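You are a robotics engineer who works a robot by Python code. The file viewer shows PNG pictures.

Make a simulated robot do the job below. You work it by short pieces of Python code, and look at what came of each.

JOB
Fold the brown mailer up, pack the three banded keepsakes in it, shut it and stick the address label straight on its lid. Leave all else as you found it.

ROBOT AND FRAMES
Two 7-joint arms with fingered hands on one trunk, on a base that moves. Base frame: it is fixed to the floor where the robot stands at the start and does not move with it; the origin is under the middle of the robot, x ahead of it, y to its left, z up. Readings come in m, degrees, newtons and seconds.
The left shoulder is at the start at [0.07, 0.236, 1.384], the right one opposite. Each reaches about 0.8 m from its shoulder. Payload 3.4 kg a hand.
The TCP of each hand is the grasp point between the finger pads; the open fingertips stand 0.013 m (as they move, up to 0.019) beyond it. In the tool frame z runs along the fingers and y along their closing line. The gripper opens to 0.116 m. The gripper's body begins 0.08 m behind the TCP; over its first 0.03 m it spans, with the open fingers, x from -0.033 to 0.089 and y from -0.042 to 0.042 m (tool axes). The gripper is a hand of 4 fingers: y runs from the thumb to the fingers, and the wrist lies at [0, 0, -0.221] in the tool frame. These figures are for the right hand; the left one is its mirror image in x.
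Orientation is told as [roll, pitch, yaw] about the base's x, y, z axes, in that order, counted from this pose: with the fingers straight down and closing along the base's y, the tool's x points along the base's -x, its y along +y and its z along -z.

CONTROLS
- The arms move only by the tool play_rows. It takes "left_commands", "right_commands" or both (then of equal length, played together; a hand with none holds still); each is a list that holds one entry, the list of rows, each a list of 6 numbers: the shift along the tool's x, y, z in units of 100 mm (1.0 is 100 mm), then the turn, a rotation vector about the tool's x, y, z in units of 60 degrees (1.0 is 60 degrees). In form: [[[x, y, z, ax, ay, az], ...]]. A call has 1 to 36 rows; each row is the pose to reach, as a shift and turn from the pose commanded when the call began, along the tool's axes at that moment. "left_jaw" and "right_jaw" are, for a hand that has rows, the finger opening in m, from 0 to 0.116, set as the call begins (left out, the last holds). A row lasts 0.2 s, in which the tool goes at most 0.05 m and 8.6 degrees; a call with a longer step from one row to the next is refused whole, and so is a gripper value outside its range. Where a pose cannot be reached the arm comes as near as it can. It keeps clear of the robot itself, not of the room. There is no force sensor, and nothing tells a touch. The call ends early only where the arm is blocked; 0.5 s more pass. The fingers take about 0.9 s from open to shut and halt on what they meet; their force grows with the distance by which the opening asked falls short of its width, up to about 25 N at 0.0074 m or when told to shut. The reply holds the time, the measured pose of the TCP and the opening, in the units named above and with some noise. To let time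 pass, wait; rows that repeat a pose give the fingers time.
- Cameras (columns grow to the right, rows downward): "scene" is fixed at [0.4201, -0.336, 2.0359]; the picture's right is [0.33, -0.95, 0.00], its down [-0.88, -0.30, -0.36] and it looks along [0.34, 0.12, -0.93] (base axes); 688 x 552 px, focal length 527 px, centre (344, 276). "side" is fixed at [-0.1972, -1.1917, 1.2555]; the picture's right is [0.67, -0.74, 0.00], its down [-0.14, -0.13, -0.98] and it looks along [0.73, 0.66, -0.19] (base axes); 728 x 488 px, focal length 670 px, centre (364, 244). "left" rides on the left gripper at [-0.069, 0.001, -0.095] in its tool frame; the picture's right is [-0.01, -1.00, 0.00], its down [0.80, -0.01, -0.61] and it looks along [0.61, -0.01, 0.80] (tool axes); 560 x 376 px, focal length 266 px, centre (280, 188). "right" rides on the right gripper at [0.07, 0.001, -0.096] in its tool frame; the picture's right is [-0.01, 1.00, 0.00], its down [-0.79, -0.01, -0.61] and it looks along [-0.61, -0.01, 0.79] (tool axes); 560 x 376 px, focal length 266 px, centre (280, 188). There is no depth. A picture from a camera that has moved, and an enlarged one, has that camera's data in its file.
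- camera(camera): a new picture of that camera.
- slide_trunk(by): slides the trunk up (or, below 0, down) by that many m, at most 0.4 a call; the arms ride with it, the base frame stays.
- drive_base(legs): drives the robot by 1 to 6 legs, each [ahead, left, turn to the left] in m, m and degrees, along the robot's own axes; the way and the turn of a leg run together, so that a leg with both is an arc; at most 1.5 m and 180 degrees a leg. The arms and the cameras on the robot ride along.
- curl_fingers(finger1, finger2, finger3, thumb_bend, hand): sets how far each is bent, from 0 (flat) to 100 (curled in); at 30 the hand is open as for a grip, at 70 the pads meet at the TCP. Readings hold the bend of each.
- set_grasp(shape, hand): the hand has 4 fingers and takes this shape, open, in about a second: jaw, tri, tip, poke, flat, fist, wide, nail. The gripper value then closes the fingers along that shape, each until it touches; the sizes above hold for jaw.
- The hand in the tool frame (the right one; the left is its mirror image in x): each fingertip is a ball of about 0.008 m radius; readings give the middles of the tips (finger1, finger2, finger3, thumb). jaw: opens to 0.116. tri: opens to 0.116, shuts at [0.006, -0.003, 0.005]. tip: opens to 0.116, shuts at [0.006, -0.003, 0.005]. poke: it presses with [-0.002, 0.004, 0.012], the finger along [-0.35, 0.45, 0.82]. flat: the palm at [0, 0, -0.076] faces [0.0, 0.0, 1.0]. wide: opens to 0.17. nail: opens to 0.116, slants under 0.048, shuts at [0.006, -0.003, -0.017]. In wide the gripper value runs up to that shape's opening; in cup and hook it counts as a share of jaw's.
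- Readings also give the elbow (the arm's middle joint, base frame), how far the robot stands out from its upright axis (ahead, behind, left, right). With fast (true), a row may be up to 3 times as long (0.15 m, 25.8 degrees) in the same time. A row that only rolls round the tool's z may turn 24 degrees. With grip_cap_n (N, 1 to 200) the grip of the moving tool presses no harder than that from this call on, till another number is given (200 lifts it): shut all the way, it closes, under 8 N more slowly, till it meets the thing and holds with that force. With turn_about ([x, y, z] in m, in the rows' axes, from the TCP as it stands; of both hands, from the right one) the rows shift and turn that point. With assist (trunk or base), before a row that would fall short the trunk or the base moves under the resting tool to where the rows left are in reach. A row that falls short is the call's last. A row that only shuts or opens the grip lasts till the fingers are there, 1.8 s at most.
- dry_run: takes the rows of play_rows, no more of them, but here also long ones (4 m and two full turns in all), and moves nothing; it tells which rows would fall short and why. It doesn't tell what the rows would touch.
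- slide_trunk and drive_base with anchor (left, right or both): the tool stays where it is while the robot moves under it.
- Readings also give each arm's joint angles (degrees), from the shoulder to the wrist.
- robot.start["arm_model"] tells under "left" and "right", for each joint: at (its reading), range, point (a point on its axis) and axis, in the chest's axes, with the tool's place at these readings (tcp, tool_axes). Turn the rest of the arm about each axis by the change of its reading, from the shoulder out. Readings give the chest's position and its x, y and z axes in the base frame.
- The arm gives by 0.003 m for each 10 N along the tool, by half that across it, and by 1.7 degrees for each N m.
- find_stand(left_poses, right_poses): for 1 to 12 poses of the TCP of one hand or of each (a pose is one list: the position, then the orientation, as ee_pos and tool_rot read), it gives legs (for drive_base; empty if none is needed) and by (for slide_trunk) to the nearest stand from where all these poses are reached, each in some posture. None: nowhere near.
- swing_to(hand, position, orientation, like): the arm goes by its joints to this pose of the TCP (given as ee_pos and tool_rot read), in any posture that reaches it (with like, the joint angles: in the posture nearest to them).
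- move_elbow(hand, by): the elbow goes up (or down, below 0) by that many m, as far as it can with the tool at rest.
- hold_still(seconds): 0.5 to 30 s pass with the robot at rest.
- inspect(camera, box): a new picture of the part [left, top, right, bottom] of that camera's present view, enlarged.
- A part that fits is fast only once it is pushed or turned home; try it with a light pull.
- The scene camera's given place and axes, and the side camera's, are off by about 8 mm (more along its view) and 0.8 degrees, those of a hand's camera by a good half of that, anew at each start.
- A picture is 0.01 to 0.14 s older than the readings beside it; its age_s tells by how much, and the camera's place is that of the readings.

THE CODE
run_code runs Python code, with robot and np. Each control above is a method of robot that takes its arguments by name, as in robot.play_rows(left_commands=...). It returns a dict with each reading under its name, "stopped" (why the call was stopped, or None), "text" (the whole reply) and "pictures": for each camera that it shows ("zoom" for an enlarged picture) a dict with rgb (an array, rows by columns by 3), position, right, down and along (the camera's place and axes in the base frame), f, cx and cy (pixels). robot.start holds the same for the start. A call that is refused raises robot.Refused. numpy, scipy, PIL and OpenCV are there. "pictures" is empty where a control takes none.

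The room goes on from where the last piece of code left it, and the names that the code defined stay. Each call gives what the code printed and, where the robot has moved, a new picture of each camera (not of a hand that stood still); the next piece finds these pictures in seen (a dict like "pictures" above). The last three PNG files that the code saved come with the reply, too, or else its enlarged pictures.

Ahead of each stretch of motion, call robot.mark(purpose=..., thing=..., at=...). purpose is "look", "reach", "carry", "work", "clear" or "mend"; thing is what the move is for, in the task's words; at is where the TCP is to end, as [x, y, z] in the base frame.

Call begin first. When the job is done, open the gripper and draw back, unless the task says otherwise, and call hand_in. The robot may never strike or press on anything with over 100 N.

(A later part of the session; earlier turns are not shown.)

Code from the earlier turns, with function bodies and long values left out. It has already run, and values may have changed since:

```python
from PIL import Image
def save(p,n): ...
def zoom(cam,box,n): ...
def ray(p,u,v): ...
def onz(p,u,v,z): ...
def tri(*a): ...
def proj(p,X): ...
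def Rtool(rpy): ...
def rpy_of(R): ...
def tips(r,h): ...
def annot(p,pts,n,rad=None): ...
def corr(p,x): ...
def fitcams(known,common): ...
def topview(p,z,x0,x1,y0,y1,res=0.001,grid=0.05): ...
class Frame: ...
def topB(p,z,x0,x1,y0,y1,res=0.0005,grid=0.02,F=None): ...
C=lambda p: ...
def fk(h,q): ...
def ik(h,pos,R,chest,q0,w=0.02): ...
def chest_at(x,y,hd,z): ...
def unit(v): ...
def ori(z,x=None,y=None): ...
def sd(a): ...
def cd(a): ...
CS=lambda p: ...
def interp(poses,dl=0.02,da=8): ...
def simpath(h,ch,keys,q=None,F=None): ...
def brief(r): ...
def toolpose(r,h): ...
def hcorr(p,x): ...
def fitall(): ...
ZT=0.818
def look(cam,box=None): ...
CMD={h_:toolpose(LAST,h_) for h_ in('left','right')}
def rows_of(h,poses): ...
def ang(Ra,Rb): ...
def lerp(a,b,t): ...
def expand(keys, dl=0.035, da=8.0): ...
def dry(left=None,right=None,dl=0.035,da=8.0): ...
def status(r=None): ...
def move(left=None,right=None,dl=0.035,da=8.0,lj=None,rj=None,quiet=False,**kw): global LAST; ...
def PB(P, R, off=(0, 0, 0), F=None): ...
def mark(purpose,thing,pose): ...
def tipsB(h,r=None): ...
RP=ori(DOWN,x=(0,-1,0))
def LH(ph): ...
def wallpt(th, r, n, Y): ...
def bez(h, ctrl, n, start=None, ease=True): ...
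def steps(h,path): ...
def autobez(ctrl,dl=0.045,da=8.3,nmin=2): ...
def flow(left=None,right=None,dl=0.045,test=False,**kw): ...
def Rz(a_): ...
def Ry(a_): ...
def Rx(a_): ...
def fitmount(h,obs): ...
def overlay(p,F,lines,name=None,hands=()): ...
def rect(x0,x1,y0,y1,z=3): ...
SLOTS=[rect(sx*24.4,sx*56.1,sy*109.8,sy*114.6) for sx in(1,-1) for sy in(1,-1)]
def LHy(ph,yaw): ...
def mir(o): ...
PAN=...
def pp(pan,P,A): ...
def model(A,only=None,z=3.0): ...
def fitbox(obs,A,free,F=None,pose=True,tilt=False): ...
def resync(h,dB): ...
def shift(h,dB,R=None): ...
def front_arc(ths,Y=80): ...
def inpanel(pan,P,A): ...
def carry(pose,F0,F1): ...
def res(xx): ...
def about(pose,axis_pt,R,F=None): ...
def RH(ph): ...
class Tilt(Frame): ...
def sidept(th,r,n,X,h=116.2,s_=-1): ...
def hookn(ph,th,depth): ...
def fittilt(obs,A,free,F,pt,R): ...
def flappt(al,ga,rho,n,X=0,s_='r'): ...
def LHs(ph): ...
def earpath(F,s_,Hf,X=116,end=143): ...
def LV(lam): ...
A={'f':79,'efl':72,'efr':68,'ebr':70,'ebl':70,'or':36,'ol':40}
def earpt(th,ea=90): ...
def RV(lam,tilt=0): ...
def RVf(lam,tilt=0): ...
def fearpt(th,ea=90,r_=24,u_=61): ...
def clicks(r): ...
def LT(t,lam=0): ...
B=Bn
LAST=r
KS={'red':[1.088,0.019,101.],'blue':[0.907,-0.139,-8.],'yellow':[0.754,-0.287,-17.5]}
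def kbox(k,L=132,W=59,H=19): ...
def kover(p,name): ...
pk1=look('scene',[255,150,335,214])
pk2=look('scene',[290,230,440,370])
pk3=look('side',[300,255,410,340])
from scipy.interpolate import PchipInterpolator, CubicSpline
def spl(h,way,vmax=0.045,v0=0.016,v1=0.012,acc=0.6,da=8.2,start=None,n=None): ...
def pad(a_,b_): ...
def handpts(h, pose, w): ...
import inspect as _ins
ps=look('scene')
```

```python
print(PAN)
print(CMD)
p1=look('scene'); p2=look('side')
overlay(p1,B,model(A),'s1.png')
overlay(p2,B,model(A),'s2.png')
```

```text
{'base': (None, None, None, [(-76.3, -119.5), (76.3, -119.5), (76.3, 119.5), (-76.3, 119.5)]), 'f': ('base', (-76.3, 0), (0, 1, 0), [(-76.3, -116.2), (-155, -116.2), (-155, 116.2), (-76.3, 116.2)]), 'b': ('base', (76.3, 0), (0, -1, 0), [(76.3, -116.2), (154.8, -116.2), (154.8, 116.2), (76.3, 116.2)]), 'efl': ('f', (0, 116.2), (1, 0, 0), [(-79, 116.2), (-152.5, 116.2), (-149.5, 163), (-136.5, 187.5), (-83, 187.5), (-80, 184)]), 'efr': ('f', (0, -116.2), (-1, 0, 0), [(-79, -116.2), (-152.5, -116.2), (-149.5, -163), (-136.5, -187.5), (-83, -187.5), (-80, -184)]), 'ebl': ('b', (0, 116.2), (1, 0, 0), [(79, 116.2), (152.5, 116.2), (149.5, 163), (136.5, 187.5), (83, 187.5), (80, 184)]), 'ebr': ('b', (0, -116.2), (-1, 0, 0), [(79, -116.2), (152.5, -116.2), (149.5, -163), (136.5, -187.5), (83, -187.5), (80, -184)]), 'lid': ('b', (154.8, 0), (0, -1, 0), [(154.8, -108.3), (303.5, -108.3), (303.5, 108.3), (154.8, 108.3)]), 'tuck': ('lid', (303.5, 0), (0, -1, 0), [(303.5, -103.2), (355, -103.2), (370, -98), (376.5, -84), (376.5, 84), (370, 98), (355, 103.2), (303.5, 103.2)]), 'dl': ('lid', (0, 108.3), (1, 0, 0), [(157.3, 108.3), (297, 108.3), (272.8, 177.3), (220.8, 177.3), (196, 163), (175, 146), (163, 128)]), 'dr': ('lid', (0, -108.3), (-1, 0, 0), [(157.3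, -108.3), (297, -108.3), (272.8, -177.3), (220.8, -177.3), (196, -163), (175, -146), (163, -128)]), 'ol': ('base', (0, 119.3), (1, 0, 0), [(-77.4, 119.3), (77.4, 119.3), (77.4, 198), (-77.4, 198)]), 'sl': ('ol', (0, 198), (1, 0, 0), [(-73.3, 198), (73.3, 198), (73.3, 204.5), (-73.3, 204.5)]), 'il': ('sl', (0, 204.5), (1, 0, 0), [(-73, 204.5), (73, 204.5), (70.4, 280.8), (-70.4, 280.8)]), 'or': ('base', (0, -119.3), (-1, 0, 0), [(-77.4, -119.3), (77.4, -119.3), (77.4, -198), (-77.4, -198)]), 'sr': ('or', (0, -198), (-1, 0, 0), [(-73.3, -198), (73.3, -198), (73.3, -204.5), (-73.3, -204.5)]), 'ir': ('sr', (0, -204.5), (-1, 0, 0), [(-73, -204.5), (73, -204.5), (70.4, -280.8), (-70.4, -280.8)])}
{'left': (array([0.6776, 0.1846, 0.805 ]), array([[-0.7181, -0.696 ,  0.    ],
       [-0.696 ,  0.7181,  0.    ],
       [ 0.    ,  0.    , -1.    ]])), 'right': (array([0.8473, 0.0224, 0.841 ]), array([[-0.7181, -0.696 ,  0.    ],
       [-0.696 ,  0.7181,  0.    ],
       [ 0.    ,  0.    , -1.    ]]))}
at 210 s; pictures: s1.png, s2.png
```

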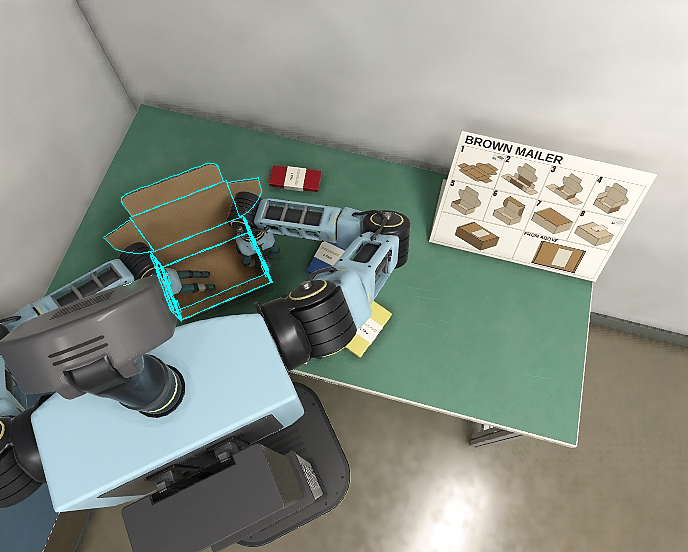

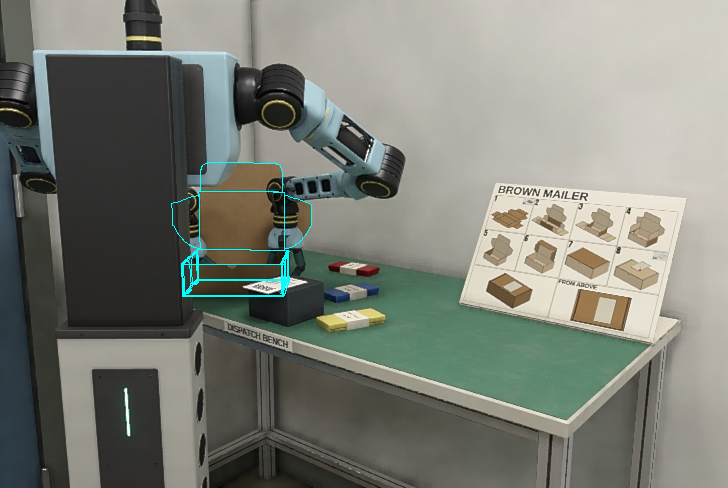

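```python
pz=look('side',[470,180,690,345]); save(pz,'z1.png')
pz=look('scene',[430,120,660,290]); save(pz,'z2.png')
pz=look('scene',[90,140,420,400]); kover(pz,'z3.png')
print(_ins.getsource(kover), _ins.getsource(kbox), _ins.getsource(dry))
```

```text
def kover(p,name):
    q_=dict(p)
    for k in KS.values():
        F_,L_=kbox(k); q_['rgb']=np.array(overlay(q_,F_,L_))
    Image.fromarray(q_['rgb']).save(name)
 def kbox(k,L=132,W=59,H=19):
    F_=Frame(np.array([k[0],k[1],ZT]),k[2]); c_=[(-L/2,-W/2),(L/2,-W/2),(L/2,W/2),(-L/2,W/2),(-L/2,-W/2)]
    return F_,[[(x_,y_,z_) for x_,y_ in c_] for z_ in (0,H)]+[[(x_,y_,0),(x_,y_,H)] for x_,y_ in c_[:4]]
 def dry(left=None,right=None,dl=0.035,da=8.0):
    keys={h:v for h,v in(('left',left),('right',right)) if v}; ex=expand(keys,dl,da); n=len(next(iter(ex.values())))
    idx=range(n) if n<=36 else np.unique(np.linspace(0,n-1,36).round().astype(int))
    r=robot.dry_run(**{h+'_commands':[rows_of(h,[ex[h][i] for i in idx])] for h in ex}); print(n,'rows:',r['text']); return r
at 210 s; pictures: z1.png, z2.png, z3.png
```

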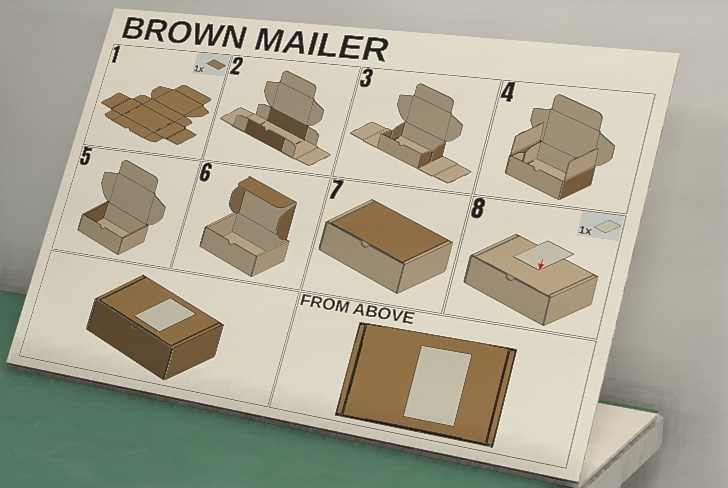

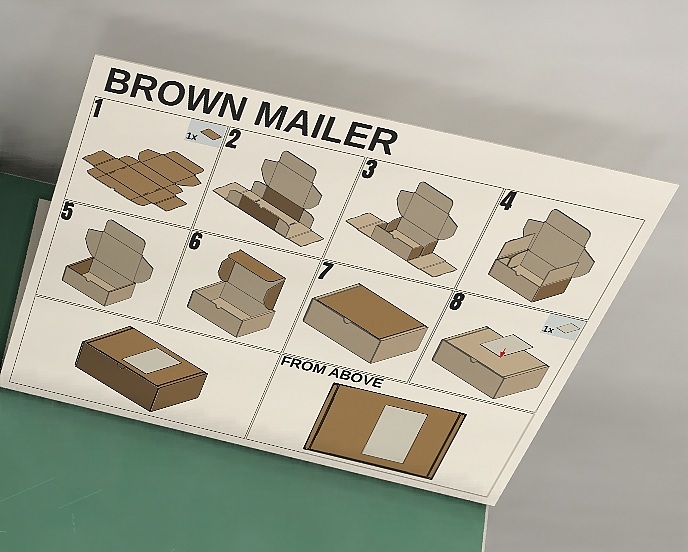

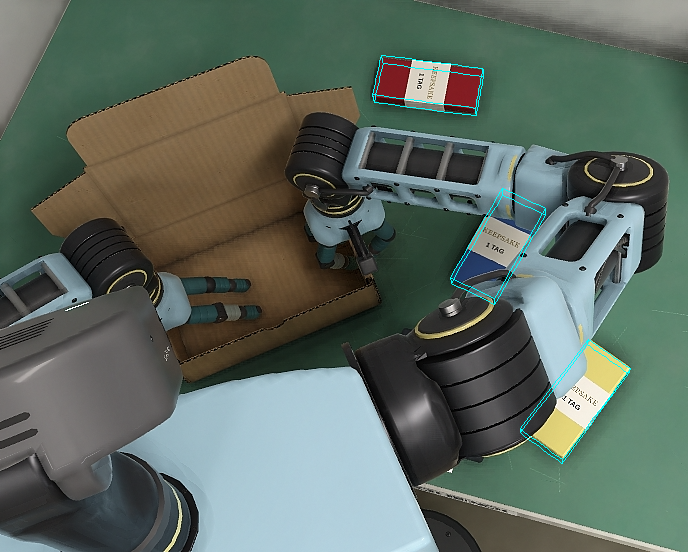

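```python
def polydist(Pq,poly):
    # distance of points (n,3) from planar polygon (m,3), mm
    poly=np.asarray(poly,float); o_=poly[0]; e1=poly[1]-o_; e1/=np.linalg.norm(e1)
    n_=np.zeros(3)
    for i_ in range(len(poly)): n_+=np.cross(poly[i_]-o_,poly[(i_+1)%len(poly)]-o_)
    n_/=np.linalg.norm(n_); e2=np.cross(n_,e1)
    q2=np.c_[(Pq-o_)@e1,(Pq-o_)@e2]; dz=(Pq-o_)@n_; p2=np.c_[(poly-o_)@e1,(poly-o_)@e2]
    ins=np.zeros(len(Pq),bool); dm=np.full(len(Pq),1e9)
    for i_ in range(len(p2)):
        a_,b_=p2[i_],p2[(i_+1)%len(p2)]; ab=b_-a_
        t_=np.clip(((q2-a_)@ab)/(ab@ab+1e-12),0,1); dm=np.minimum(dm,np.linalg.norm(q2-a_-t_[:,None]*ab,axis=1))
        cond=((a_[1]>q2[:,1])!=(b_[1]>q2[:,1]))&(q2[:,0]<(b_[0]-a_[0])*(q2[:,1]-a_[1])/(b_[1]-a_[1]+1e-12)+a_[0]); ins^=cond
    return np.hypot(np.where(ins,0,dm),dz)
def boxdist(Pw,F_,hs,top):
    q_=np.array([F_.l(p_) for p_ in Pw])*1000 if False else (Pw-F_.w(np.zeros(3)))@F_.R*1000
    d_=np.c_[np.abs(q_[:,0])-hs[0],np.abs(q_[:,1])-hs[1],q_[:,2]-top]
    return np.linalg.norm(np.maximum(d_,0),axis=1)+np.minimum(d_.max(1),0)
DISP=Frame(np.array([0.7045,-0.146,ZT]),4.5)
def obstacles(A_,skip=(),ks=None):
    O={k:('p',pp(k,[(x_,y_,1.5) for x_,y_ in v[3]],A_)) for k,v in PAN.items() if k not in skip and k[0]!='e'}
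    O['disp']=('b',DISP,(56,58),76)
    for k,v in (KS if ks is None else ks).items():
        if k not in skip: O[k]=('b',Frame(np.array([v[0],v[1],ZT]),v[2]),(66,29.5),v[3] if len(v)>3 else 19)
    return O
def clear(h,path,w,A_=None,skip=(),held=None,ks=None,thr=15,F=None,sub=4,start=None,pr=True):
    F=F or B; out={}; P=[start or CMD[h]]+list(path)
    O=None if callable(A_) else obstacles(A_ or A,skip,ks)
    for i_ in range(len(P)-1):
        for s_ in np.arange(1,sub+1)/sub:
            po=lerp(P[i_],P[i_+1],s_); t_=i_+s_; w_=w(t_) if callable(w) else w
            S,rad,N=handpts(h,po,w_); N=list(N)
            if held is not None:
                S=np.r_[S,po[0]+held@po[1].T/1000]; rad=np.r_[rad,np.zeros(len(held))]; N+=['held']*len(held)
            Sb=(S-F.w(np.zeros(3)))@F.R*1000
            for k,v in (O or obstacles(A_(t_),skip,ks)).items():
                d_=(polydist(Sb,v[1])-1.5 if v[0]=='p' else boxdist(S,*v[1:]))-rad; j_=d_.argmin()
                if d_[j_]<out.get(k,(1e9,))[0]: out[k]=(round(d_[j_],1),N[j_],round(t_,2))
            d_=Sb[:,2]-rad; j_=d_.argmin()
            if d_[j_]<out.get('table',(1e9,))[0]: out['table']=(round(d_[j_],1),N[j_],round(t_,2))
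    res={k:(float(v[0]),v[1],float(v[2])) for k,v in out.items() if v[0]<thr}
    if pr: print(h,len(path),'rows; close:',res)
    return res
def RD(th): return ori((0,0,-1),x=(cd(th),sd(th),0))
def ksB(k):
    p_=B.l(np.array([KS[k][0],KS[k][1],ZT]))*1000; th=(KS[k][2]-B.yaw)%180+180 if hasattr(B,'yaw') else None
    return p_,th
print(vars(B).keys())
for k in KS: print(k,ksB(k))
print(np.round(RD(270)-RP,3).any(), np.round(RD(180)-RV(0),3).any())
pk,th=ksB('red')
wayR=[PB((-4,-118,70),RD(180)),PB((-6,-130,112),RD(183)),PB((0,-200,120),RD(198)),PB((50,-272,100),RD(218)),PB((140,-291,62),RD(th-2)),PB((pk[0],pk[1],42),RD(th))]
pathR=spl('right',wayR,v0=0.012)
clear('right',pathR,lambda t:min(80,6+t*26),thr=25)
print(steps('right',pathR))
r=dry(right=pathR+[PB((pk[0],pk[1],17),RD(th))],dl=0.05,da=8.55)
```

```text
dict_keys(['o', 'yaw', 'R'])
red (array([ 168.8612, -286.2861,    0.    ]), np.float64(236.89497130840454))
blue (array([ -72.4603, -275.4877,    0.    ]), np.float64(307.89497130840454))
yellow (array([-285.3287, -275.2771,    0.    ]), np.float64(298.39497130840454))
False False
right 12 rows; close: {'base': (10.8, 'dist', 0.25), 'or': (2.9, 'dist', 0.25), 'sr': (15.4, 'prox', 0.25), 'ir': (-1.0, 'dist', 0.25), 'red': (17.7, 'dist', 12.0), 'table': (13.8, 'dist', 0.25)}
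(np.float64(0.043), np.float64(7.8))
13 rows: every row is in reach
right fingertips at the last pose, as now bent (base frame): [[1.08, 0.0, 0.831], [1.073, 0.037, 0.831], [1.09, 0.04, 0.831], [1.097, 0.004, 0.832]]
at 210 s; pictures: scene, side
```

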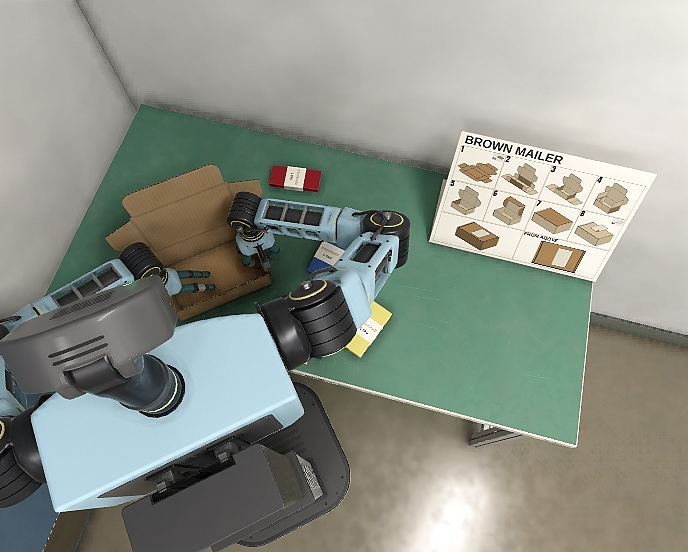

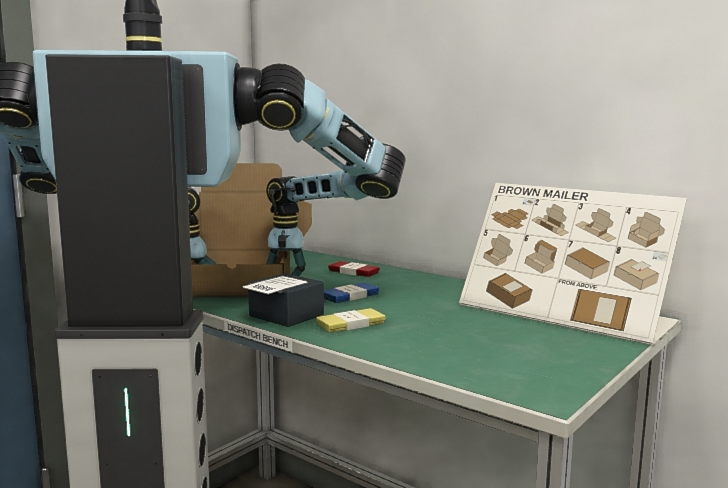

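```python
wayL=[PB((-13,116,45),LV(0)),PB((-14,135,92),LV(0)),PB((-14,190,104),LV(0))]
pathL=spl('left',wayL,v0=0.012,n=len(pathR))
print(len(pathL),steps('left',pathL))
clear('left',pathL,170,thr=20)
r=dry(left=pathL,right=pathR,dl=0.05,da=8.55)
assert 'every row' in r['text'] and len(pathL)==len(pathR)
mark('reach','red keepsake',pathR[-1])
r=move(left=pathL,right=pathR,dl=0.05,da=8.55,rj=0.082)
pr=look('right'); kover(pr,'r1.png')
pz=look('scene',[90,140,420,400]); overlay(pz,B,model(A),'s1.png')
```

```text
12 (np.float64(0.0215), np.float64(0.0))
left 12 rows; close: {'base': (-9.5, 'dist', 0.25), 'f': (18.6, 'cable', 0.25), 'b': (5.9, 'cam', 0.25), 'lid': (5.3, 'cam', 0.25), 'dl': (3.6, 'cam', 0.25), 'ol': (-11.2, 'cam', 0.25), 'sl': (-13.4, 'cam', 0.5), 'il': (-10.7, 'cam', 0.25), 'table': (-7.5, 'dist', 0.25)}
12 rows: every row is in reach
left fingertips at the last pose, as now bent (base frame): [[0.572, 0.317, 0.935], [0.546, 0.289, 0.935], [0.676, 0.155, 0.936], [0.703, 0.18, 0.936]]
right fingertips at the last pose, as now bent (base frame): [[1.08, 0.0, 0.856], [1.073, 0.037, 0.856], [1.09, 0.04, 0.856], [1.097, 0.004, 0.857]]
t 212.6 stopped None
left B [-14.9 190.  105.1] err(B) [-0.9 -0.   1.1] aerr [-0.2  0.  -0.1] open 0.1696 q [64, 37, -85, 111, -114, 87, -18] elb [0.3429, 0.3526, 1.1717]
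right B [ 169.5 -285.5   40.8] err(B) [ 0.6  0.8 -1.2] aerr [ 0.1  0.  -0.1] open 0.0813 q [59, 36, -63, 43, -112, 77, 38] elb [0.8746, -0.1829, 1.1628]
at 213 s; pictures: scene, right, left, side, r1.png, s1.png
```

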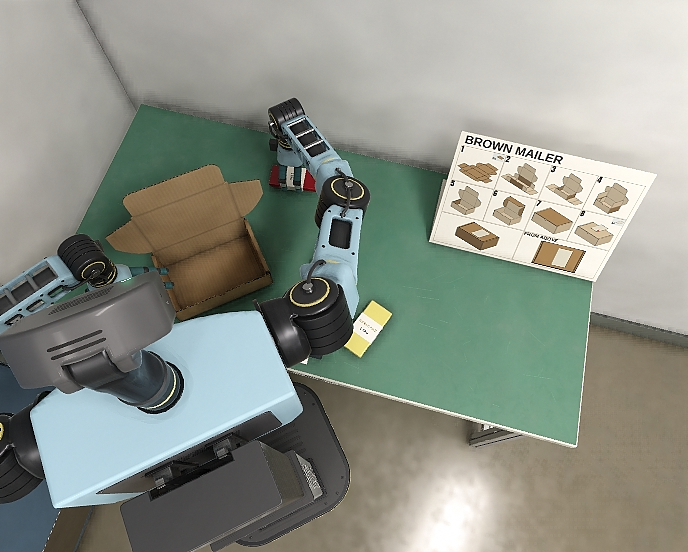

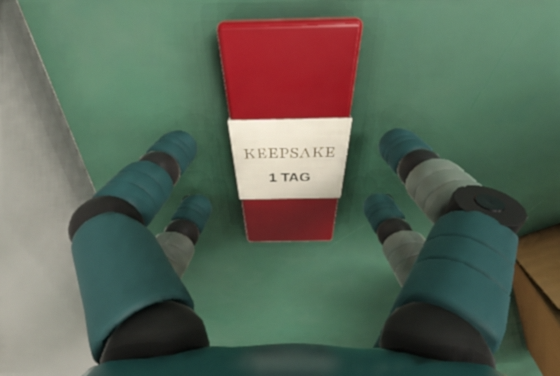

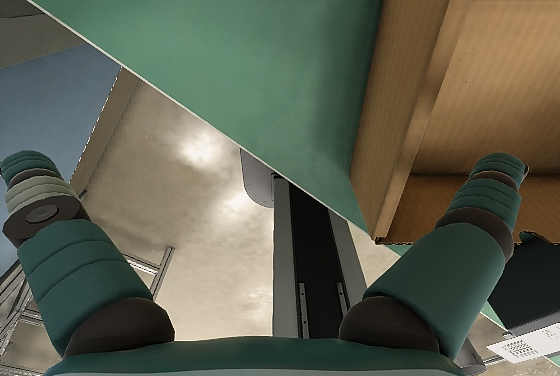

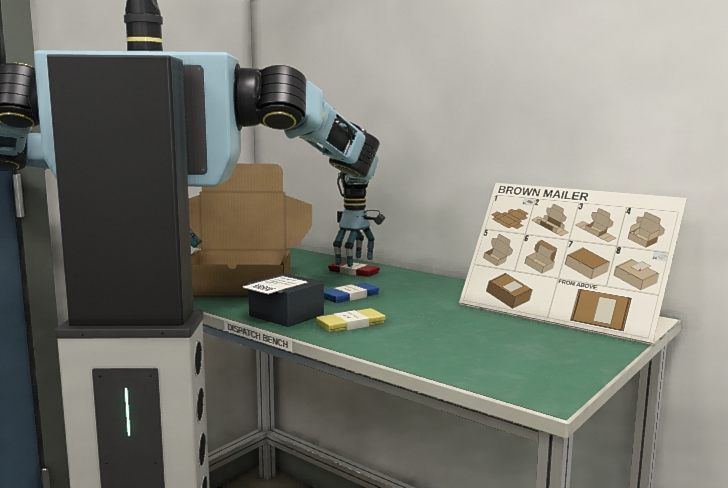

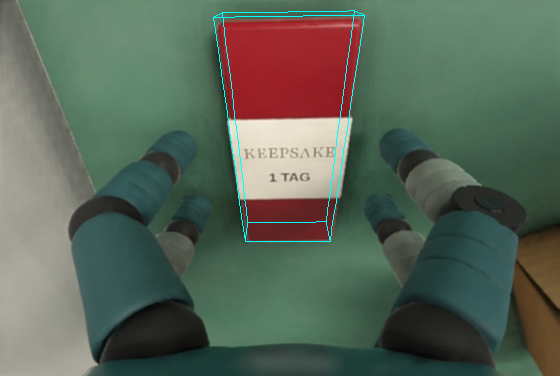

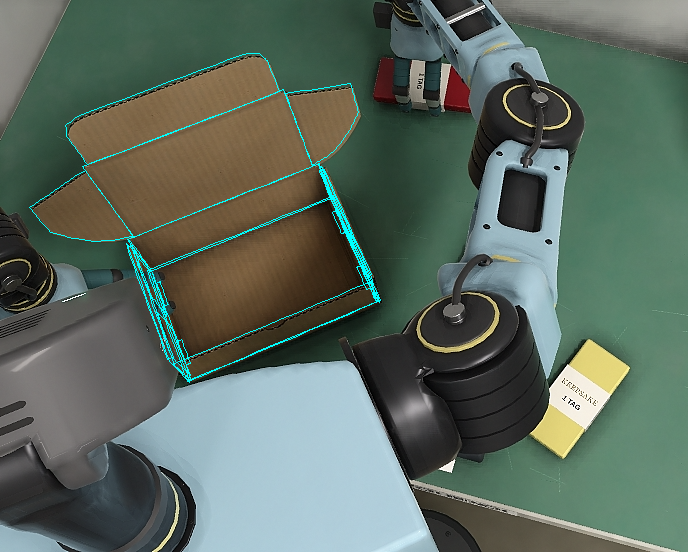

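```python
pz=look('scene',[140,240,220,320]); save(pz,'z1.png')
pz2=look('scene',[215,210,295,300]); save(pz2,'z2.png')
pz3=look('left',[340,0,560,260]); overlay(pz3,B,model(A),'z3.png')
print(SLOTS)
```

```text
[[(24.4, 109.8, 3), (56.1, 109.8, 3), (56.1, 114.6, 3), (24.4, 114.6, 3), (24.4, 109.8, 3)], [(24.4, -109.8, 3), (56.1, -109.8, 3), (56.1, -114.6, 3), (24.4, -114.6, 3), (24.4, -109.8, 3)], [(-24.4, 109.8, 3), (-56.1, 109.8, 3), (-56.1, 114.6, 3), (-24.4, 114.6, 3), (-24.4, 109.8, 3)], [(-24.4, -109.8, 3), (-56.1, -109.8, 3), (-56.1, -114.6, 3), (-24.4, -114.6, 3), (-24.4, -109.8, 3)]]
at 213 s; pictures: z1.png, z2.png, z3.png
```

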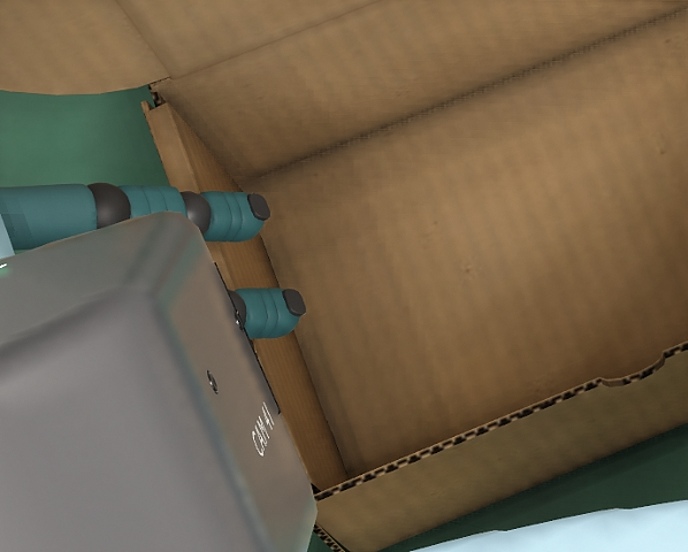

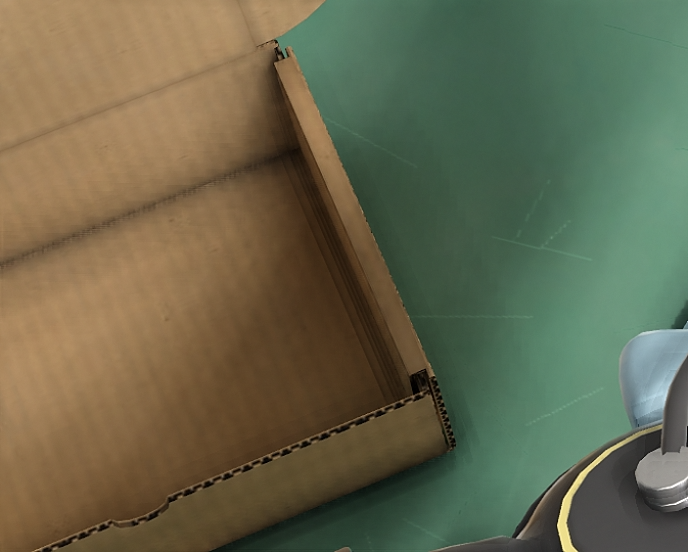

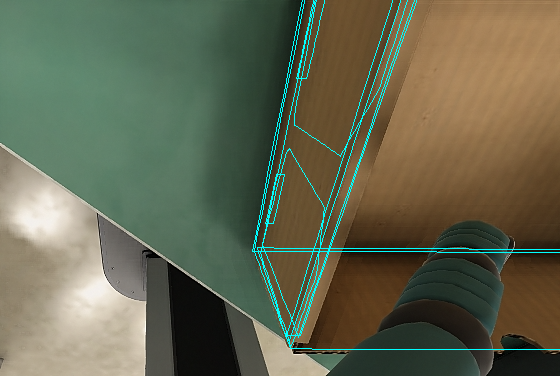

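```python
def heldpts(dz=17):
    return np.array([(x_,y_,dz-z_) for x_ in np.linspace(-66,66,12) for y_ in(-29.5,0,29.5) for z_ in(0,19)],float)
HK=heldpts(17)
pk,th=ksB('red'); gp=PB((pk[0],pk[1],17.5),RD(th))
way=[PB((pk[0]-3,pk[1],45),RD(th)),PB((120,-290,88),RD(th+6)),PB((35,-270,118),RD(258)),PB((-4,-190,128),RD(269)),PB((-2,-70,126),RD(270)),PB((1,-12,104),RD(270)),PB((2,0,62),RD(270))]
pathC=spl('right',way,start=gp,v0=0.012,v1=0.014)
clear('right',pathC,59,held=HK,skip=('red',),start=gp,thr=25)
mark('reach','red keepsake',gp)
r=move(right=spl('right',[gp],v0=0.014,v1=0.008),dl=0.05,da=8.55,quiet=True)
r=move(right=[gp],rj=0.0,grip_cap_n=12)
print(r['text'][:1500])
```

```text
right 14 rows; close: {'f': (24.9, 'prox', 14.0), 'b': (21.7, 'prox', 14.0), 'lid': (16.7, 'prox', 14.0), 'or': (23.0, 'held', 11.25), 'sr': (20.8, 'held', 11.25), 'ir': (20.8, 'held', 11.25), 'table': (4.2, 'held', 0.25)}
t 215.9 stopped None
left B [-14.4 190.  105.3] err(B) [-0.4  0.   1.3] aerr [-0.1  0.  -0.1] open 0.1696 q [64, 37, -85, 110, -114, 87, -18] elb [0.3429, 0.3526, 1.1717]
right B [ 169.6 -285.9   16. ] err(B) [ 0.7  0.4 -1.5] aerr [ 0.1 -0.1 -0.1] open 0.0535 q [58, 32, -63, 36, -112, 73, 35] elb [0.8631, -0.1689, 1.1539]
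t: 215.9
left_ee_pos: [0.6247, 0.2357, 0.9233]
left_tool_rot: [-0.1, 0.0, 44.0]
left_opening: 0.1696
left_shape: wide
left_bend: [0.0, 0.0, 0.0, 0.0]
left_fingertips: [[-0.0193, 0.0944, -0.0133], [0.0196, 0.0929, -0.0133], [0.0195, -0.0951, -0.0145], [-0.0178, -0.0933, -0.0141]]
left_joint angles: [63.8, 36.9, -85.0, 110.5, -113.6, 86.9, -17.5]
left_elbow: [0.3429, 0.3526, 1.1717]
right_ee_pos: [1.088, 0.022, 0.834]
right_tool_rot: [0.0, -0.1, 100.9]
right_opening: 0.0535
right_shape: wide
right_bend: [50.0, 50.0, 52.0, 51.0]
right_fingertips: [[0.0183, 0.0349, 0.0043], [-0.0188, 0.0368, 0.004], [-0.0186, -0.034, 0.0039], [0.0187, -0.0335, 0.0041]]
right_joint angles: [58.0, 32.5, -63.3, 36.2, -112.4, 73.1, 34.7]
right_elbow: [0.8631, -0.1689, 1.1539]
right joints allow a turn about the tool's z of: [140.0, -200.0]
trunk travel left (down, up): [-0.781, 0.159]
robot x, y, heading: [0.4095, -0.1132, 44.9]
stands out: [0.646, 0.263, 0.438, 0.469]
chest position: [0.4127, -0.1109, 1.2744]
chest axes: [[0.7089, 0.7053, -0.0032], [-0.7054, 0.7089, 0.0007], [0.0027, 0.0018, 1.0]]
at 216 s; pictures: scene, right, side
```

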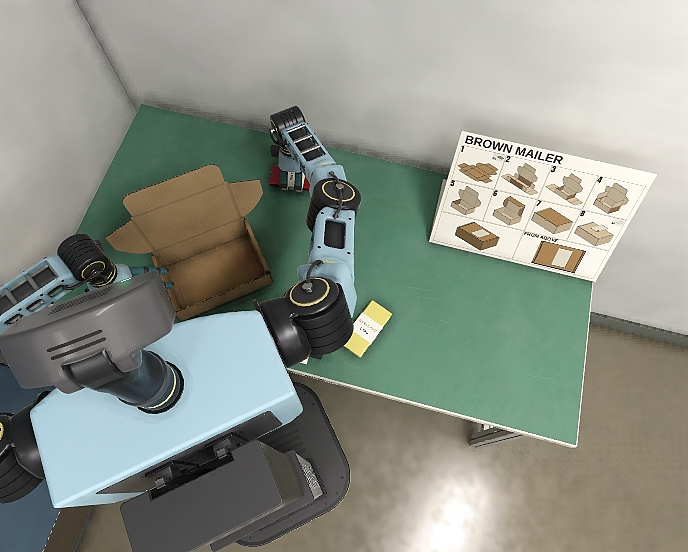

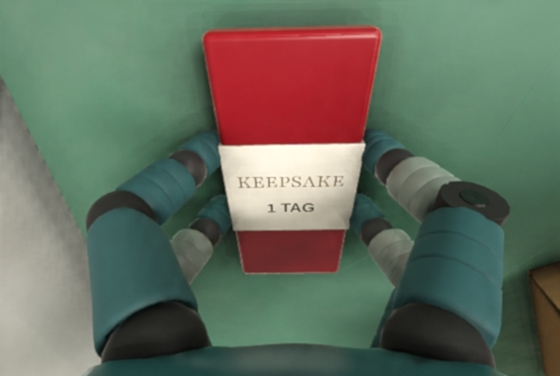

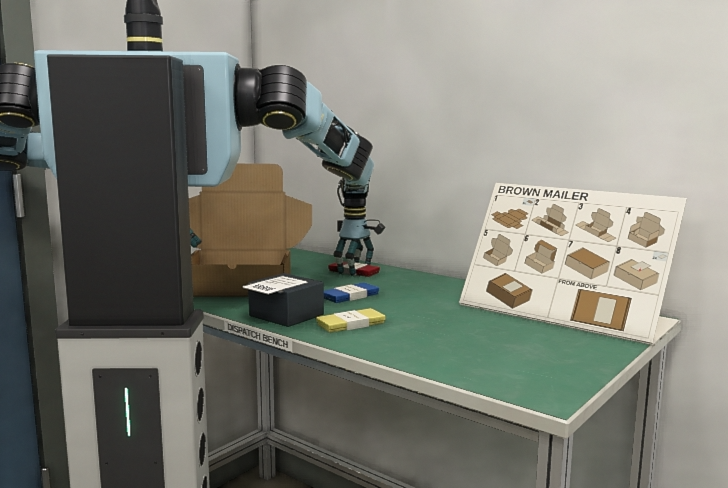

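```python
HK=heldpts(16)
way=[PB((pk[0]-3,pk[1],45),RD(th)),PB((120,-290,88),RD(th+6)),PB((35,-270,120),RD(258)),PB((-4,-190,131),RD(269)),PB((-2,-70,129),RD(270)),PB((1,-12,104),RD(270)),PB((2,0,62),RD(270)),PB((2,0,19.5),RD(270))]
pathC=spl('right',way,v0=0.012,v1=0.006)
clear('right',pathC,56,held=HK,skip=('red',),thr=25)
r=dry(right=pathC,dl=0.05,da=8.55); assert 'every row' in r['text']
mark('carry','red keepsake',pathC[-1])
r=move(right=pathC,dl=0.05,da=8.55)
pr=look('right'); overlay(pr,B,model(A),'r1.png')
```

```text
right 16 rows; close: {'base': (0.5, 'held', 16.0), 'f': (17.6, 'prox', 16.0), 'b': (13.6, 'prox', 16.0), 'lid': (15.7, 'prox', 14.0), 'sr': (22.7, 'held', 11.25), 'ir': (22.7, 'held', 11.25), 'table': (3.5, 'held', 16.0)}
16 rows: every row is in reach
right fingertips at the last pose, as now bent (base frame): [[0.756, 0.072, 0.832], [0.728, 0.099, 0.832], [0.78, 0.148, 0.833], [0.806, 0.121, 0.833]]
t 220.2 stopped None
left B [-14.6 190.8 104.9] err(B) [-0.6  0.8  0.9] aerr [-0.1  0.  -0.1] open 0.1696 q [64, 37, -85, 110, -114, 87, -18] elb [0.3429, 0.3526, 1.1717]
right B [ 0.7  2.6 20.4] err(B) [-1.3  2.6  0.9] aerr [ 0.   0.  -0.2] open 0.0533 q [47, 31, -77, 97, -127, 84, 65] elb [0.8414, -0.1853, 1.11]
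at 220 s; pictures: scene, right, side, r1.png
```

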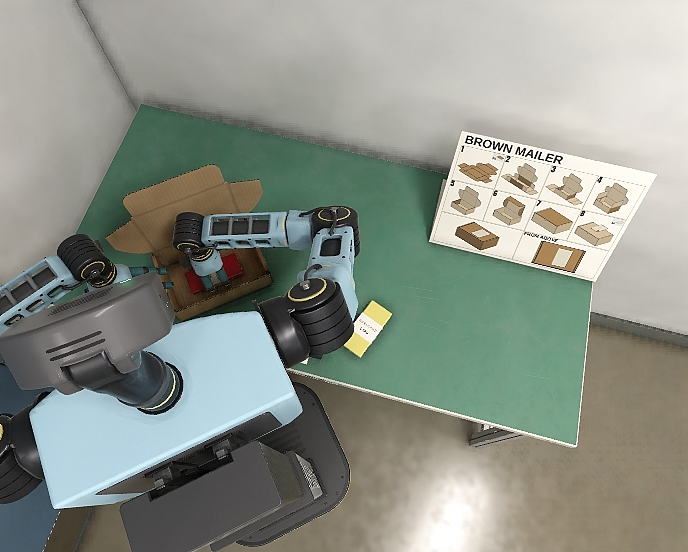

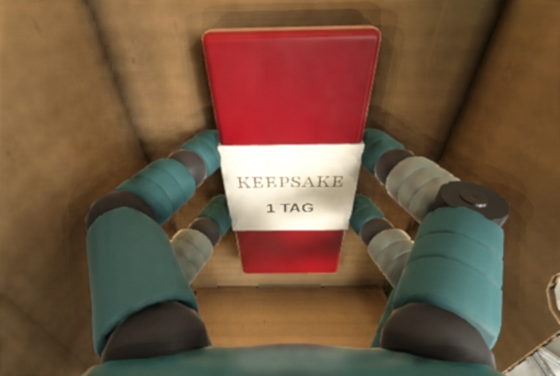

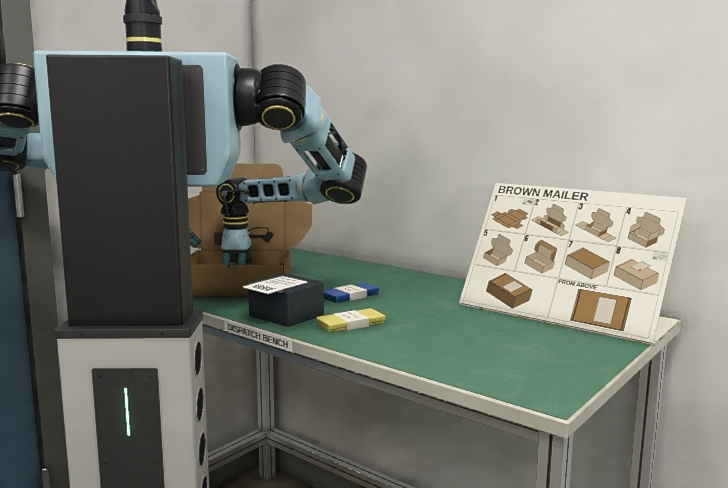

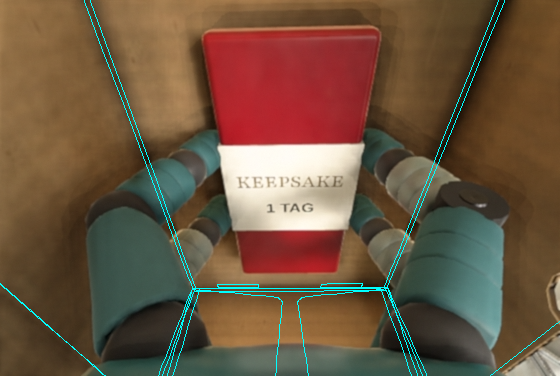

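```python
KS0=dict(KS)
p_=toolpose(LAST,'right')[0]; KS['red']=[p_[0],p_[1],B.yaw+90,22]
mark('clear','red keepsake',(CMD['right'][0]+[0,0,0.13],CMD['right'][1]))
r=move(right=[CMD['right']],rj=0.074,quiet=True)
print(r['right_opening'])
r=robot.slide_trunk(by=0.13); LAST=r
for h_ in('left','right'): CMD[h_]=(CMD[h_][0]+[0,0,0.13],CMD[h_][1])
status(r); print(r['chest position'] if 'chest position' in r else [k for k in r])
pr=look('right'); overlay(pr,B,model(A),'r1.png')
pz=look('scene',[250,200,420,380]); kover(pz,'s1.png')
```

```text
0.0734
t 223.4 stopped None
left B [-14.2 189.6 233.6] err(B) [-0.2 -0.4 -0.4] aerr [-0.1  0.  -0.1] open 0.1696 q [64, 37, -85, 110, -113, 87, -18] elb [0.3421, 0.3522, 1.3003]
right B [  1.6   1.3 147.3] err(B) [-0.4  1.3 -2.2] aerr [-0.1 -0.1 -0.2] open 0.0732 q [47, 31, -78, 97, -127, 83, 65] elb [0.8382, -0.1807, 1.2381]
[0.4117, -0.1092, 1.4023]
at 223 s; pictures: scene, right, left, side, r1.png, s1.png
```

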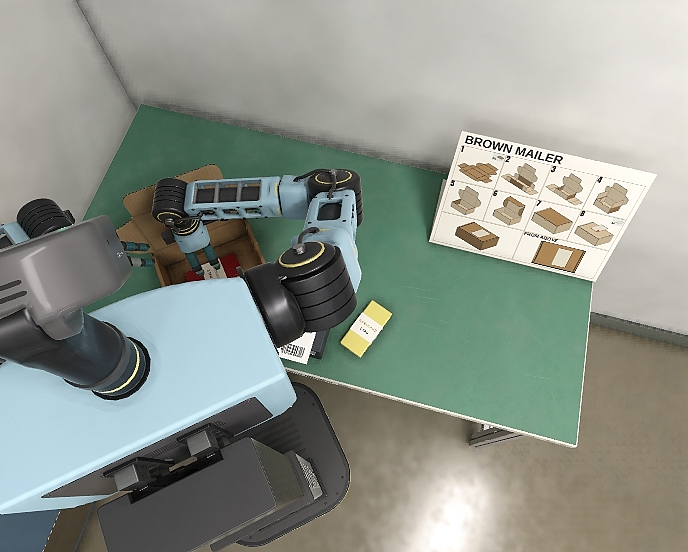

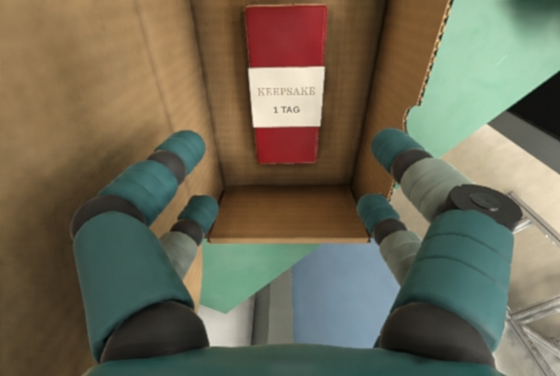

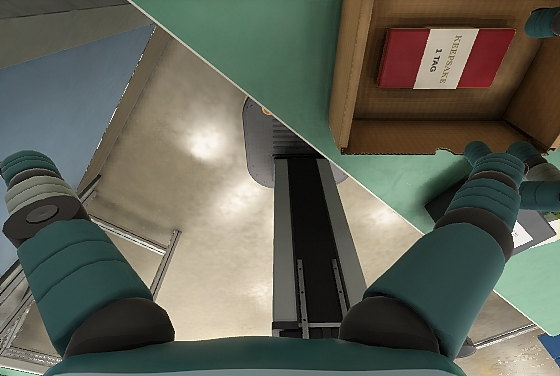

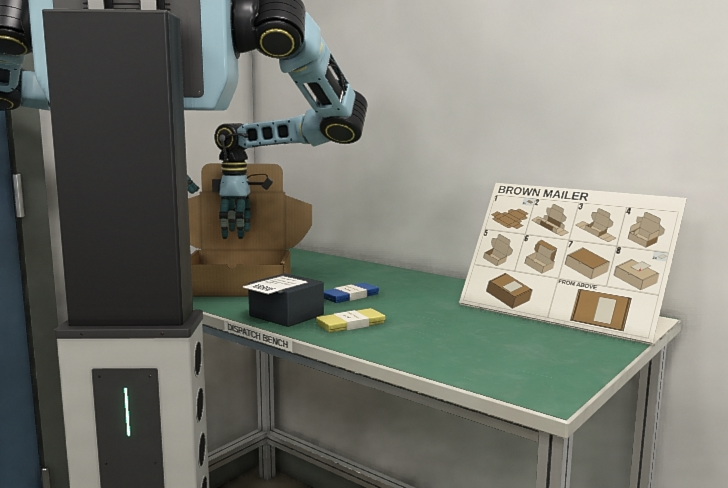

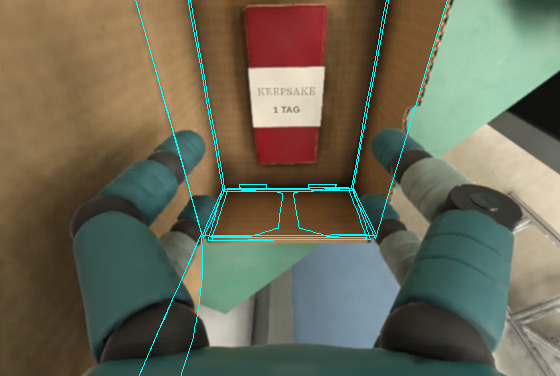

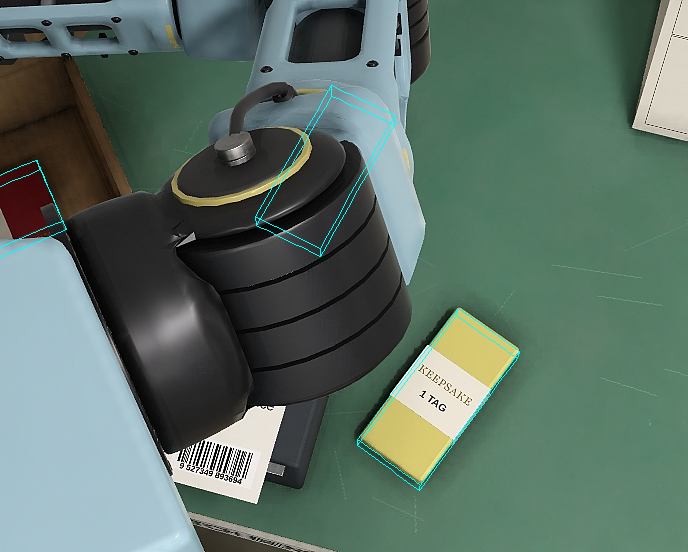

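```python
pk,th=ksB('blue'); gp=PB((pk[0],pk[1],17),RD(th))
way=[PB((-4,-130,122),RD(284)),PB((-40,-235,92),RD(301)),PB((pk[0]+2,pk[1]+2,52),RD(th)),gp]
pathR=spl('right',way,v0=0.018,v1=0.008)
clear('right',pathR,82,thr=25)
r=dry(right=pathR,dl=0.05,da=8.55); assert 'every row' in r['text']
mark('reach','blue keepsake',gp)
r=move(right=pathR,dl=0.05,da=8.55,rj=0.082)
pr=look('right'); kover(pr,'r1.png')
```

```text
right 10 rows; close: {'lid': (20.4, 'prox', 2.0), 'dr': (21.2, 'prox', 2.75), 'or': (21.2, 'dist', 4.25), 'sr': (21.2, 'dist', 4.25), 'ir': (23.1, 'dist', 4.0), 'blue': (10.9, 'dist', 9.5), 'table': (4.0, 'dist', 10.0)}
10 rows: every row is in reach
right fingertips at the last pose, as now bent (base frame): [[0.917, -0.186, 0.829], [0.88, -0.181, 0.829], [0.892, -0.092, 0.829], [0.93, -0.097, 0.83]]
t 225.8 stopped None
left B [-14.4 189.3 234.8] err(B) [-0.4 -0.7  0.8] aerr [-0.1  0.  -0.1] open 0.1696 q [64, 37, -85, 110, -113, 87, -18] elb [0.3421, 0.3522, 1.3003]
right B [ -74.6 -274.1   14.1] err(B) [-2.1  1.4 -2.9] aerr [ 0.4  0.1 -0.1] open 0.0808 q [32, 64, -84, 88, -120, 45, -2] elb [0.8465, -0.3389, 1.2825]
at 226 s; pictures: scene, right, side, r1.png
```

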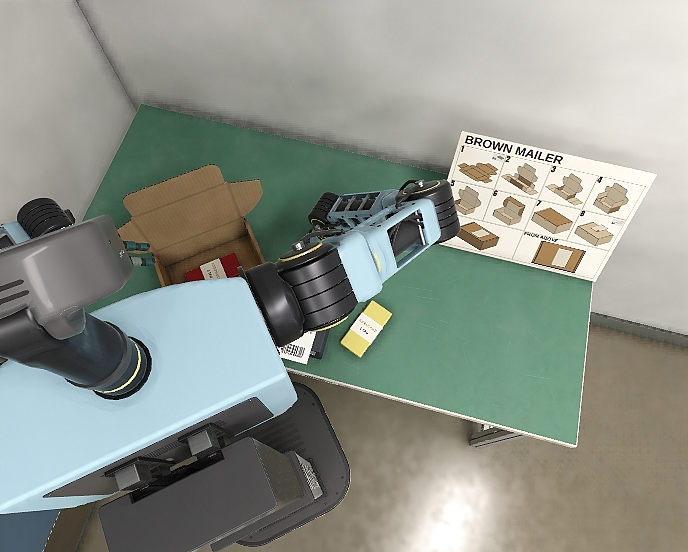

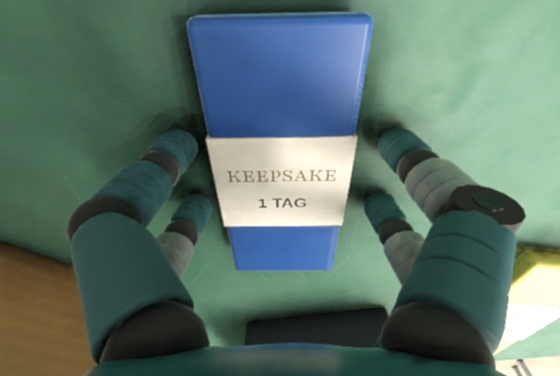

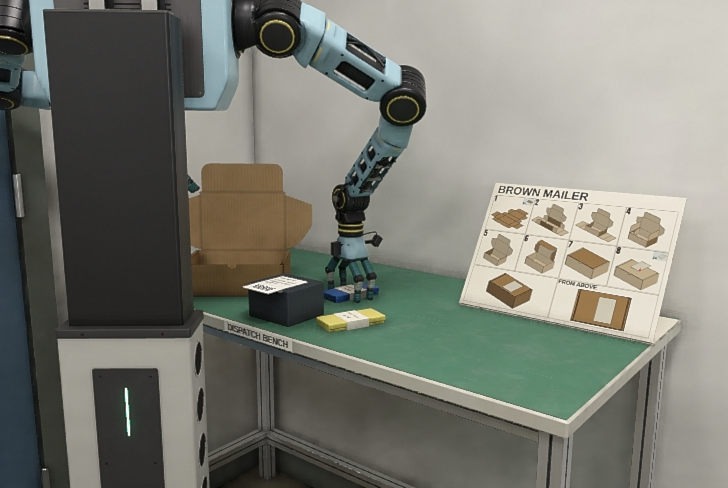

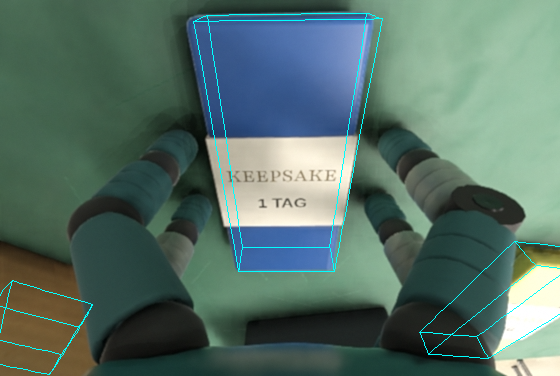

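```python
r=move(right=[gp],rj=0.0,grip_cap_n=12)
assert 0.05<r['right_opening']<0.06
zg=(toolpose(r,'right')[0][2]-ZT)*1000; print('grip height',zg, r['right_fingertips'])
CMD['right']=(CMD['right'][0]+[0,0,-0.002],CMD['right'][1])
HK=heldpts(zg)
way=[PB((pk[0]+1,pk[1]-1,48),RD(th)),PB((-45,-255,105),RD(298)),PB((-12,-185,130),RD(284)),PB((-2,-75,129),RD(273)),PB((1,-12,108),RD(270)),PB((2,0,75),RD(270)),PB((2,0,3+19+zg+1.0),RD(270))]
pathC=spl('right',way,v0=0.012,v1=0.006)
res=clear('right',pathC,56,held=HK,skip=('blue',),thr=25)
r=dry(right=pathC,dl=0.05,da=8.55); assert 'every row' in r['text'] and all(v[0]>9 for k,v in res.items() if k not in('table','red','base'))
mark('carry','blue keepsake',pathC[-1])
r=move(right=pathC,dl=0.05,da=8.55)
```

```text
t 227.9 stopped None
left B [-14.4 189.3 234.8] err(B) [-0.4 -0.7  0.8] aerr [-0.1  0.  -0.1] open 0.1696 q [64, 37, -85, 110, -113, 87, -18] elb [0.3421, 0.3522, 1.3003]
right B [ -74.4 -274.6   14.6] err(B) [-1.9  0.9 -2.4] aerr [ 0.1  0.1 -0. ] open 0.0531 q [32, 64, -84, 88, -120, 45, -1] elb [0.8465, -0.3389, 1.2825]
grip height 14.600000000000058 [[0.0186, 0.0373, 0.0049], [-0.0194, 0.0362, 0.0053], [-0.0194, -0.0341, 0.0056], [0.0191, -0.0327, 0.0038]]
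right 13 rows; close: {'base': (20.0, 'held', 13.0), 'f': (19.1, 'prox', 13.0), 'b': (15.1, 'prox', 13.0), 'lid': (15.6, 'prox', 12.5), 'red': (1.0, 'held', 13.0), 'table': (4.5, 'held', 0.25)}
13 rows: every row is in reach
right fingertips at the last pose, as now bent (base frame): [[0.754, 0.072, 0.851], [0.727, 0.099, 0.851], [0.778, 0.148, 0.851], [0.804, 0.12, 0.853]]
t 231.6 stopped None
left B [-13.7 189.7 234.5] err(B) [ 0.3 -0.3  0.5] aerr [-0.2  0.  -0.1] open 0.1696 q [64, 37, -85, 110, -113, 87, -18] elb [0.3433, 0.3546, 1.3023]
right B [ 1.2  2.1 37.4] err(B) [-0.8  2.1 -0.2] aerr [ 0.4 -0.  -0. ] open 0.0531 q [40, 23, -81, 76, -132, 68, 58] elb [0.8056, -0.1637, 1.204]
at 232 s; pictures: scene, right, side
```

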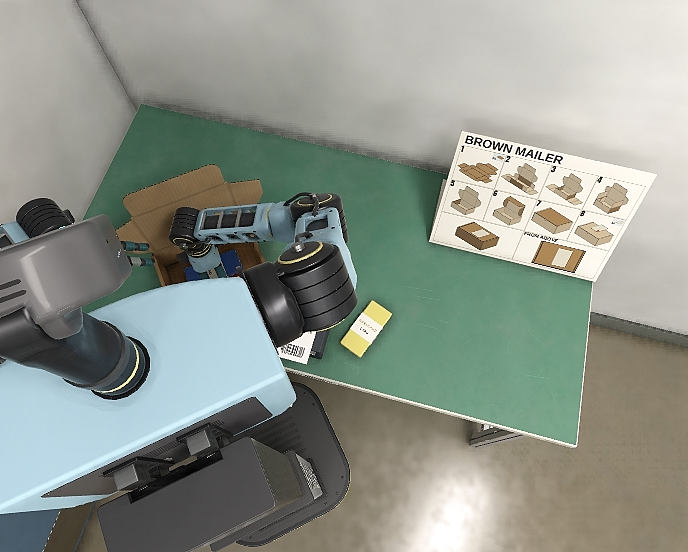

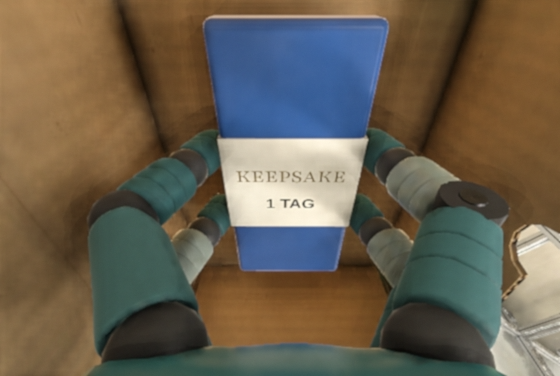

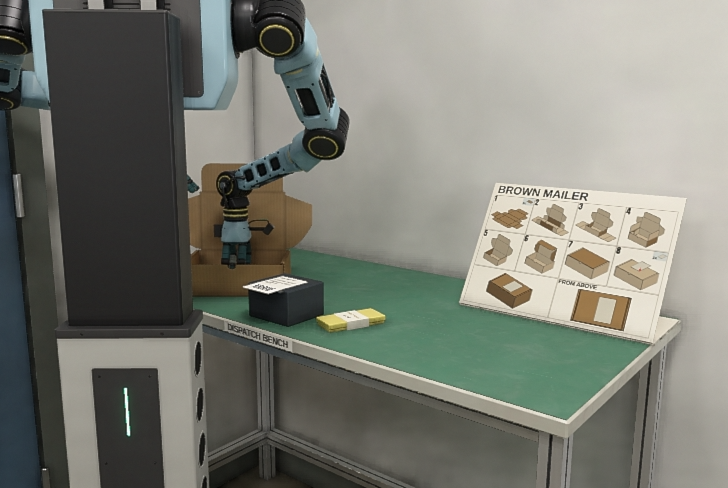

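```python
c_=[(-56,-58),(56,-58),(56,58),(-56,58),(-56,-58)]
DL=[[(x_,y_,z_) for x_,y_ in c_] for z_ in (0,75)]+[[(x_,y_,0),(x_,y_,75)] for x_,y_ in c_[:4]]
pz=look('side',[230,260,400,345]); overlay(pz,DISP,DL,'z1.png')
pz2=look('scene',[270,290,400,380]); overlay(pz2,DISP,DL,'z2.png')
overlay(pr,DISP,DL,'z3.png')
p_=toolpose(LAST,'right')[0]; KS['blue']=[p_[0],p_[1],B.yaw+90,41]
pk,th=ksB('yellow'); gp=PB((pk[0],pk[1],16.5),RD(th))
way=[PB((1,-3,80),RD(270)),PB((-8,-40,118),RD(273)),PB((-60,-140,122),RD(281)),PB((-190,-255,108),RD(293)),PB((pk[0]+6,pk[1]-6,62),RD(th)),gp]
pathR=spl('right',way,v0=0.014,v1=0.008)
clear('right',pathR,76,thr=25)
r=dry(right=pathR,dl=0.05,da=8.55)
```

```text
right 15 rows; close: {'f': (17.0, 'prox', 0.25), 'b': (13.1, 'prox', 0.25), 'lid': (13.1, 'prox', 0.25), 'disp': (10.1, 'dist', 11.25), 'red': (13.4, 'dist', 0.25), 'blue': (7.3, 'dist', 0.25), 'yellow': (7.5, 'dist', 14.0), 'table': (3.5, 'dist', 15.0)}
15 rows: every row is in reach
right fingertips at the last pose, as now bent (base frame): [[0.758, -0.328, 0.83], [0.723, -0.315, 0.83], [0.744, -0.248, 0.83], [0.78, -0.261, 0.831]]
at 232 s; pictures: scene, side, z1.png, z2.png, z3.png
```

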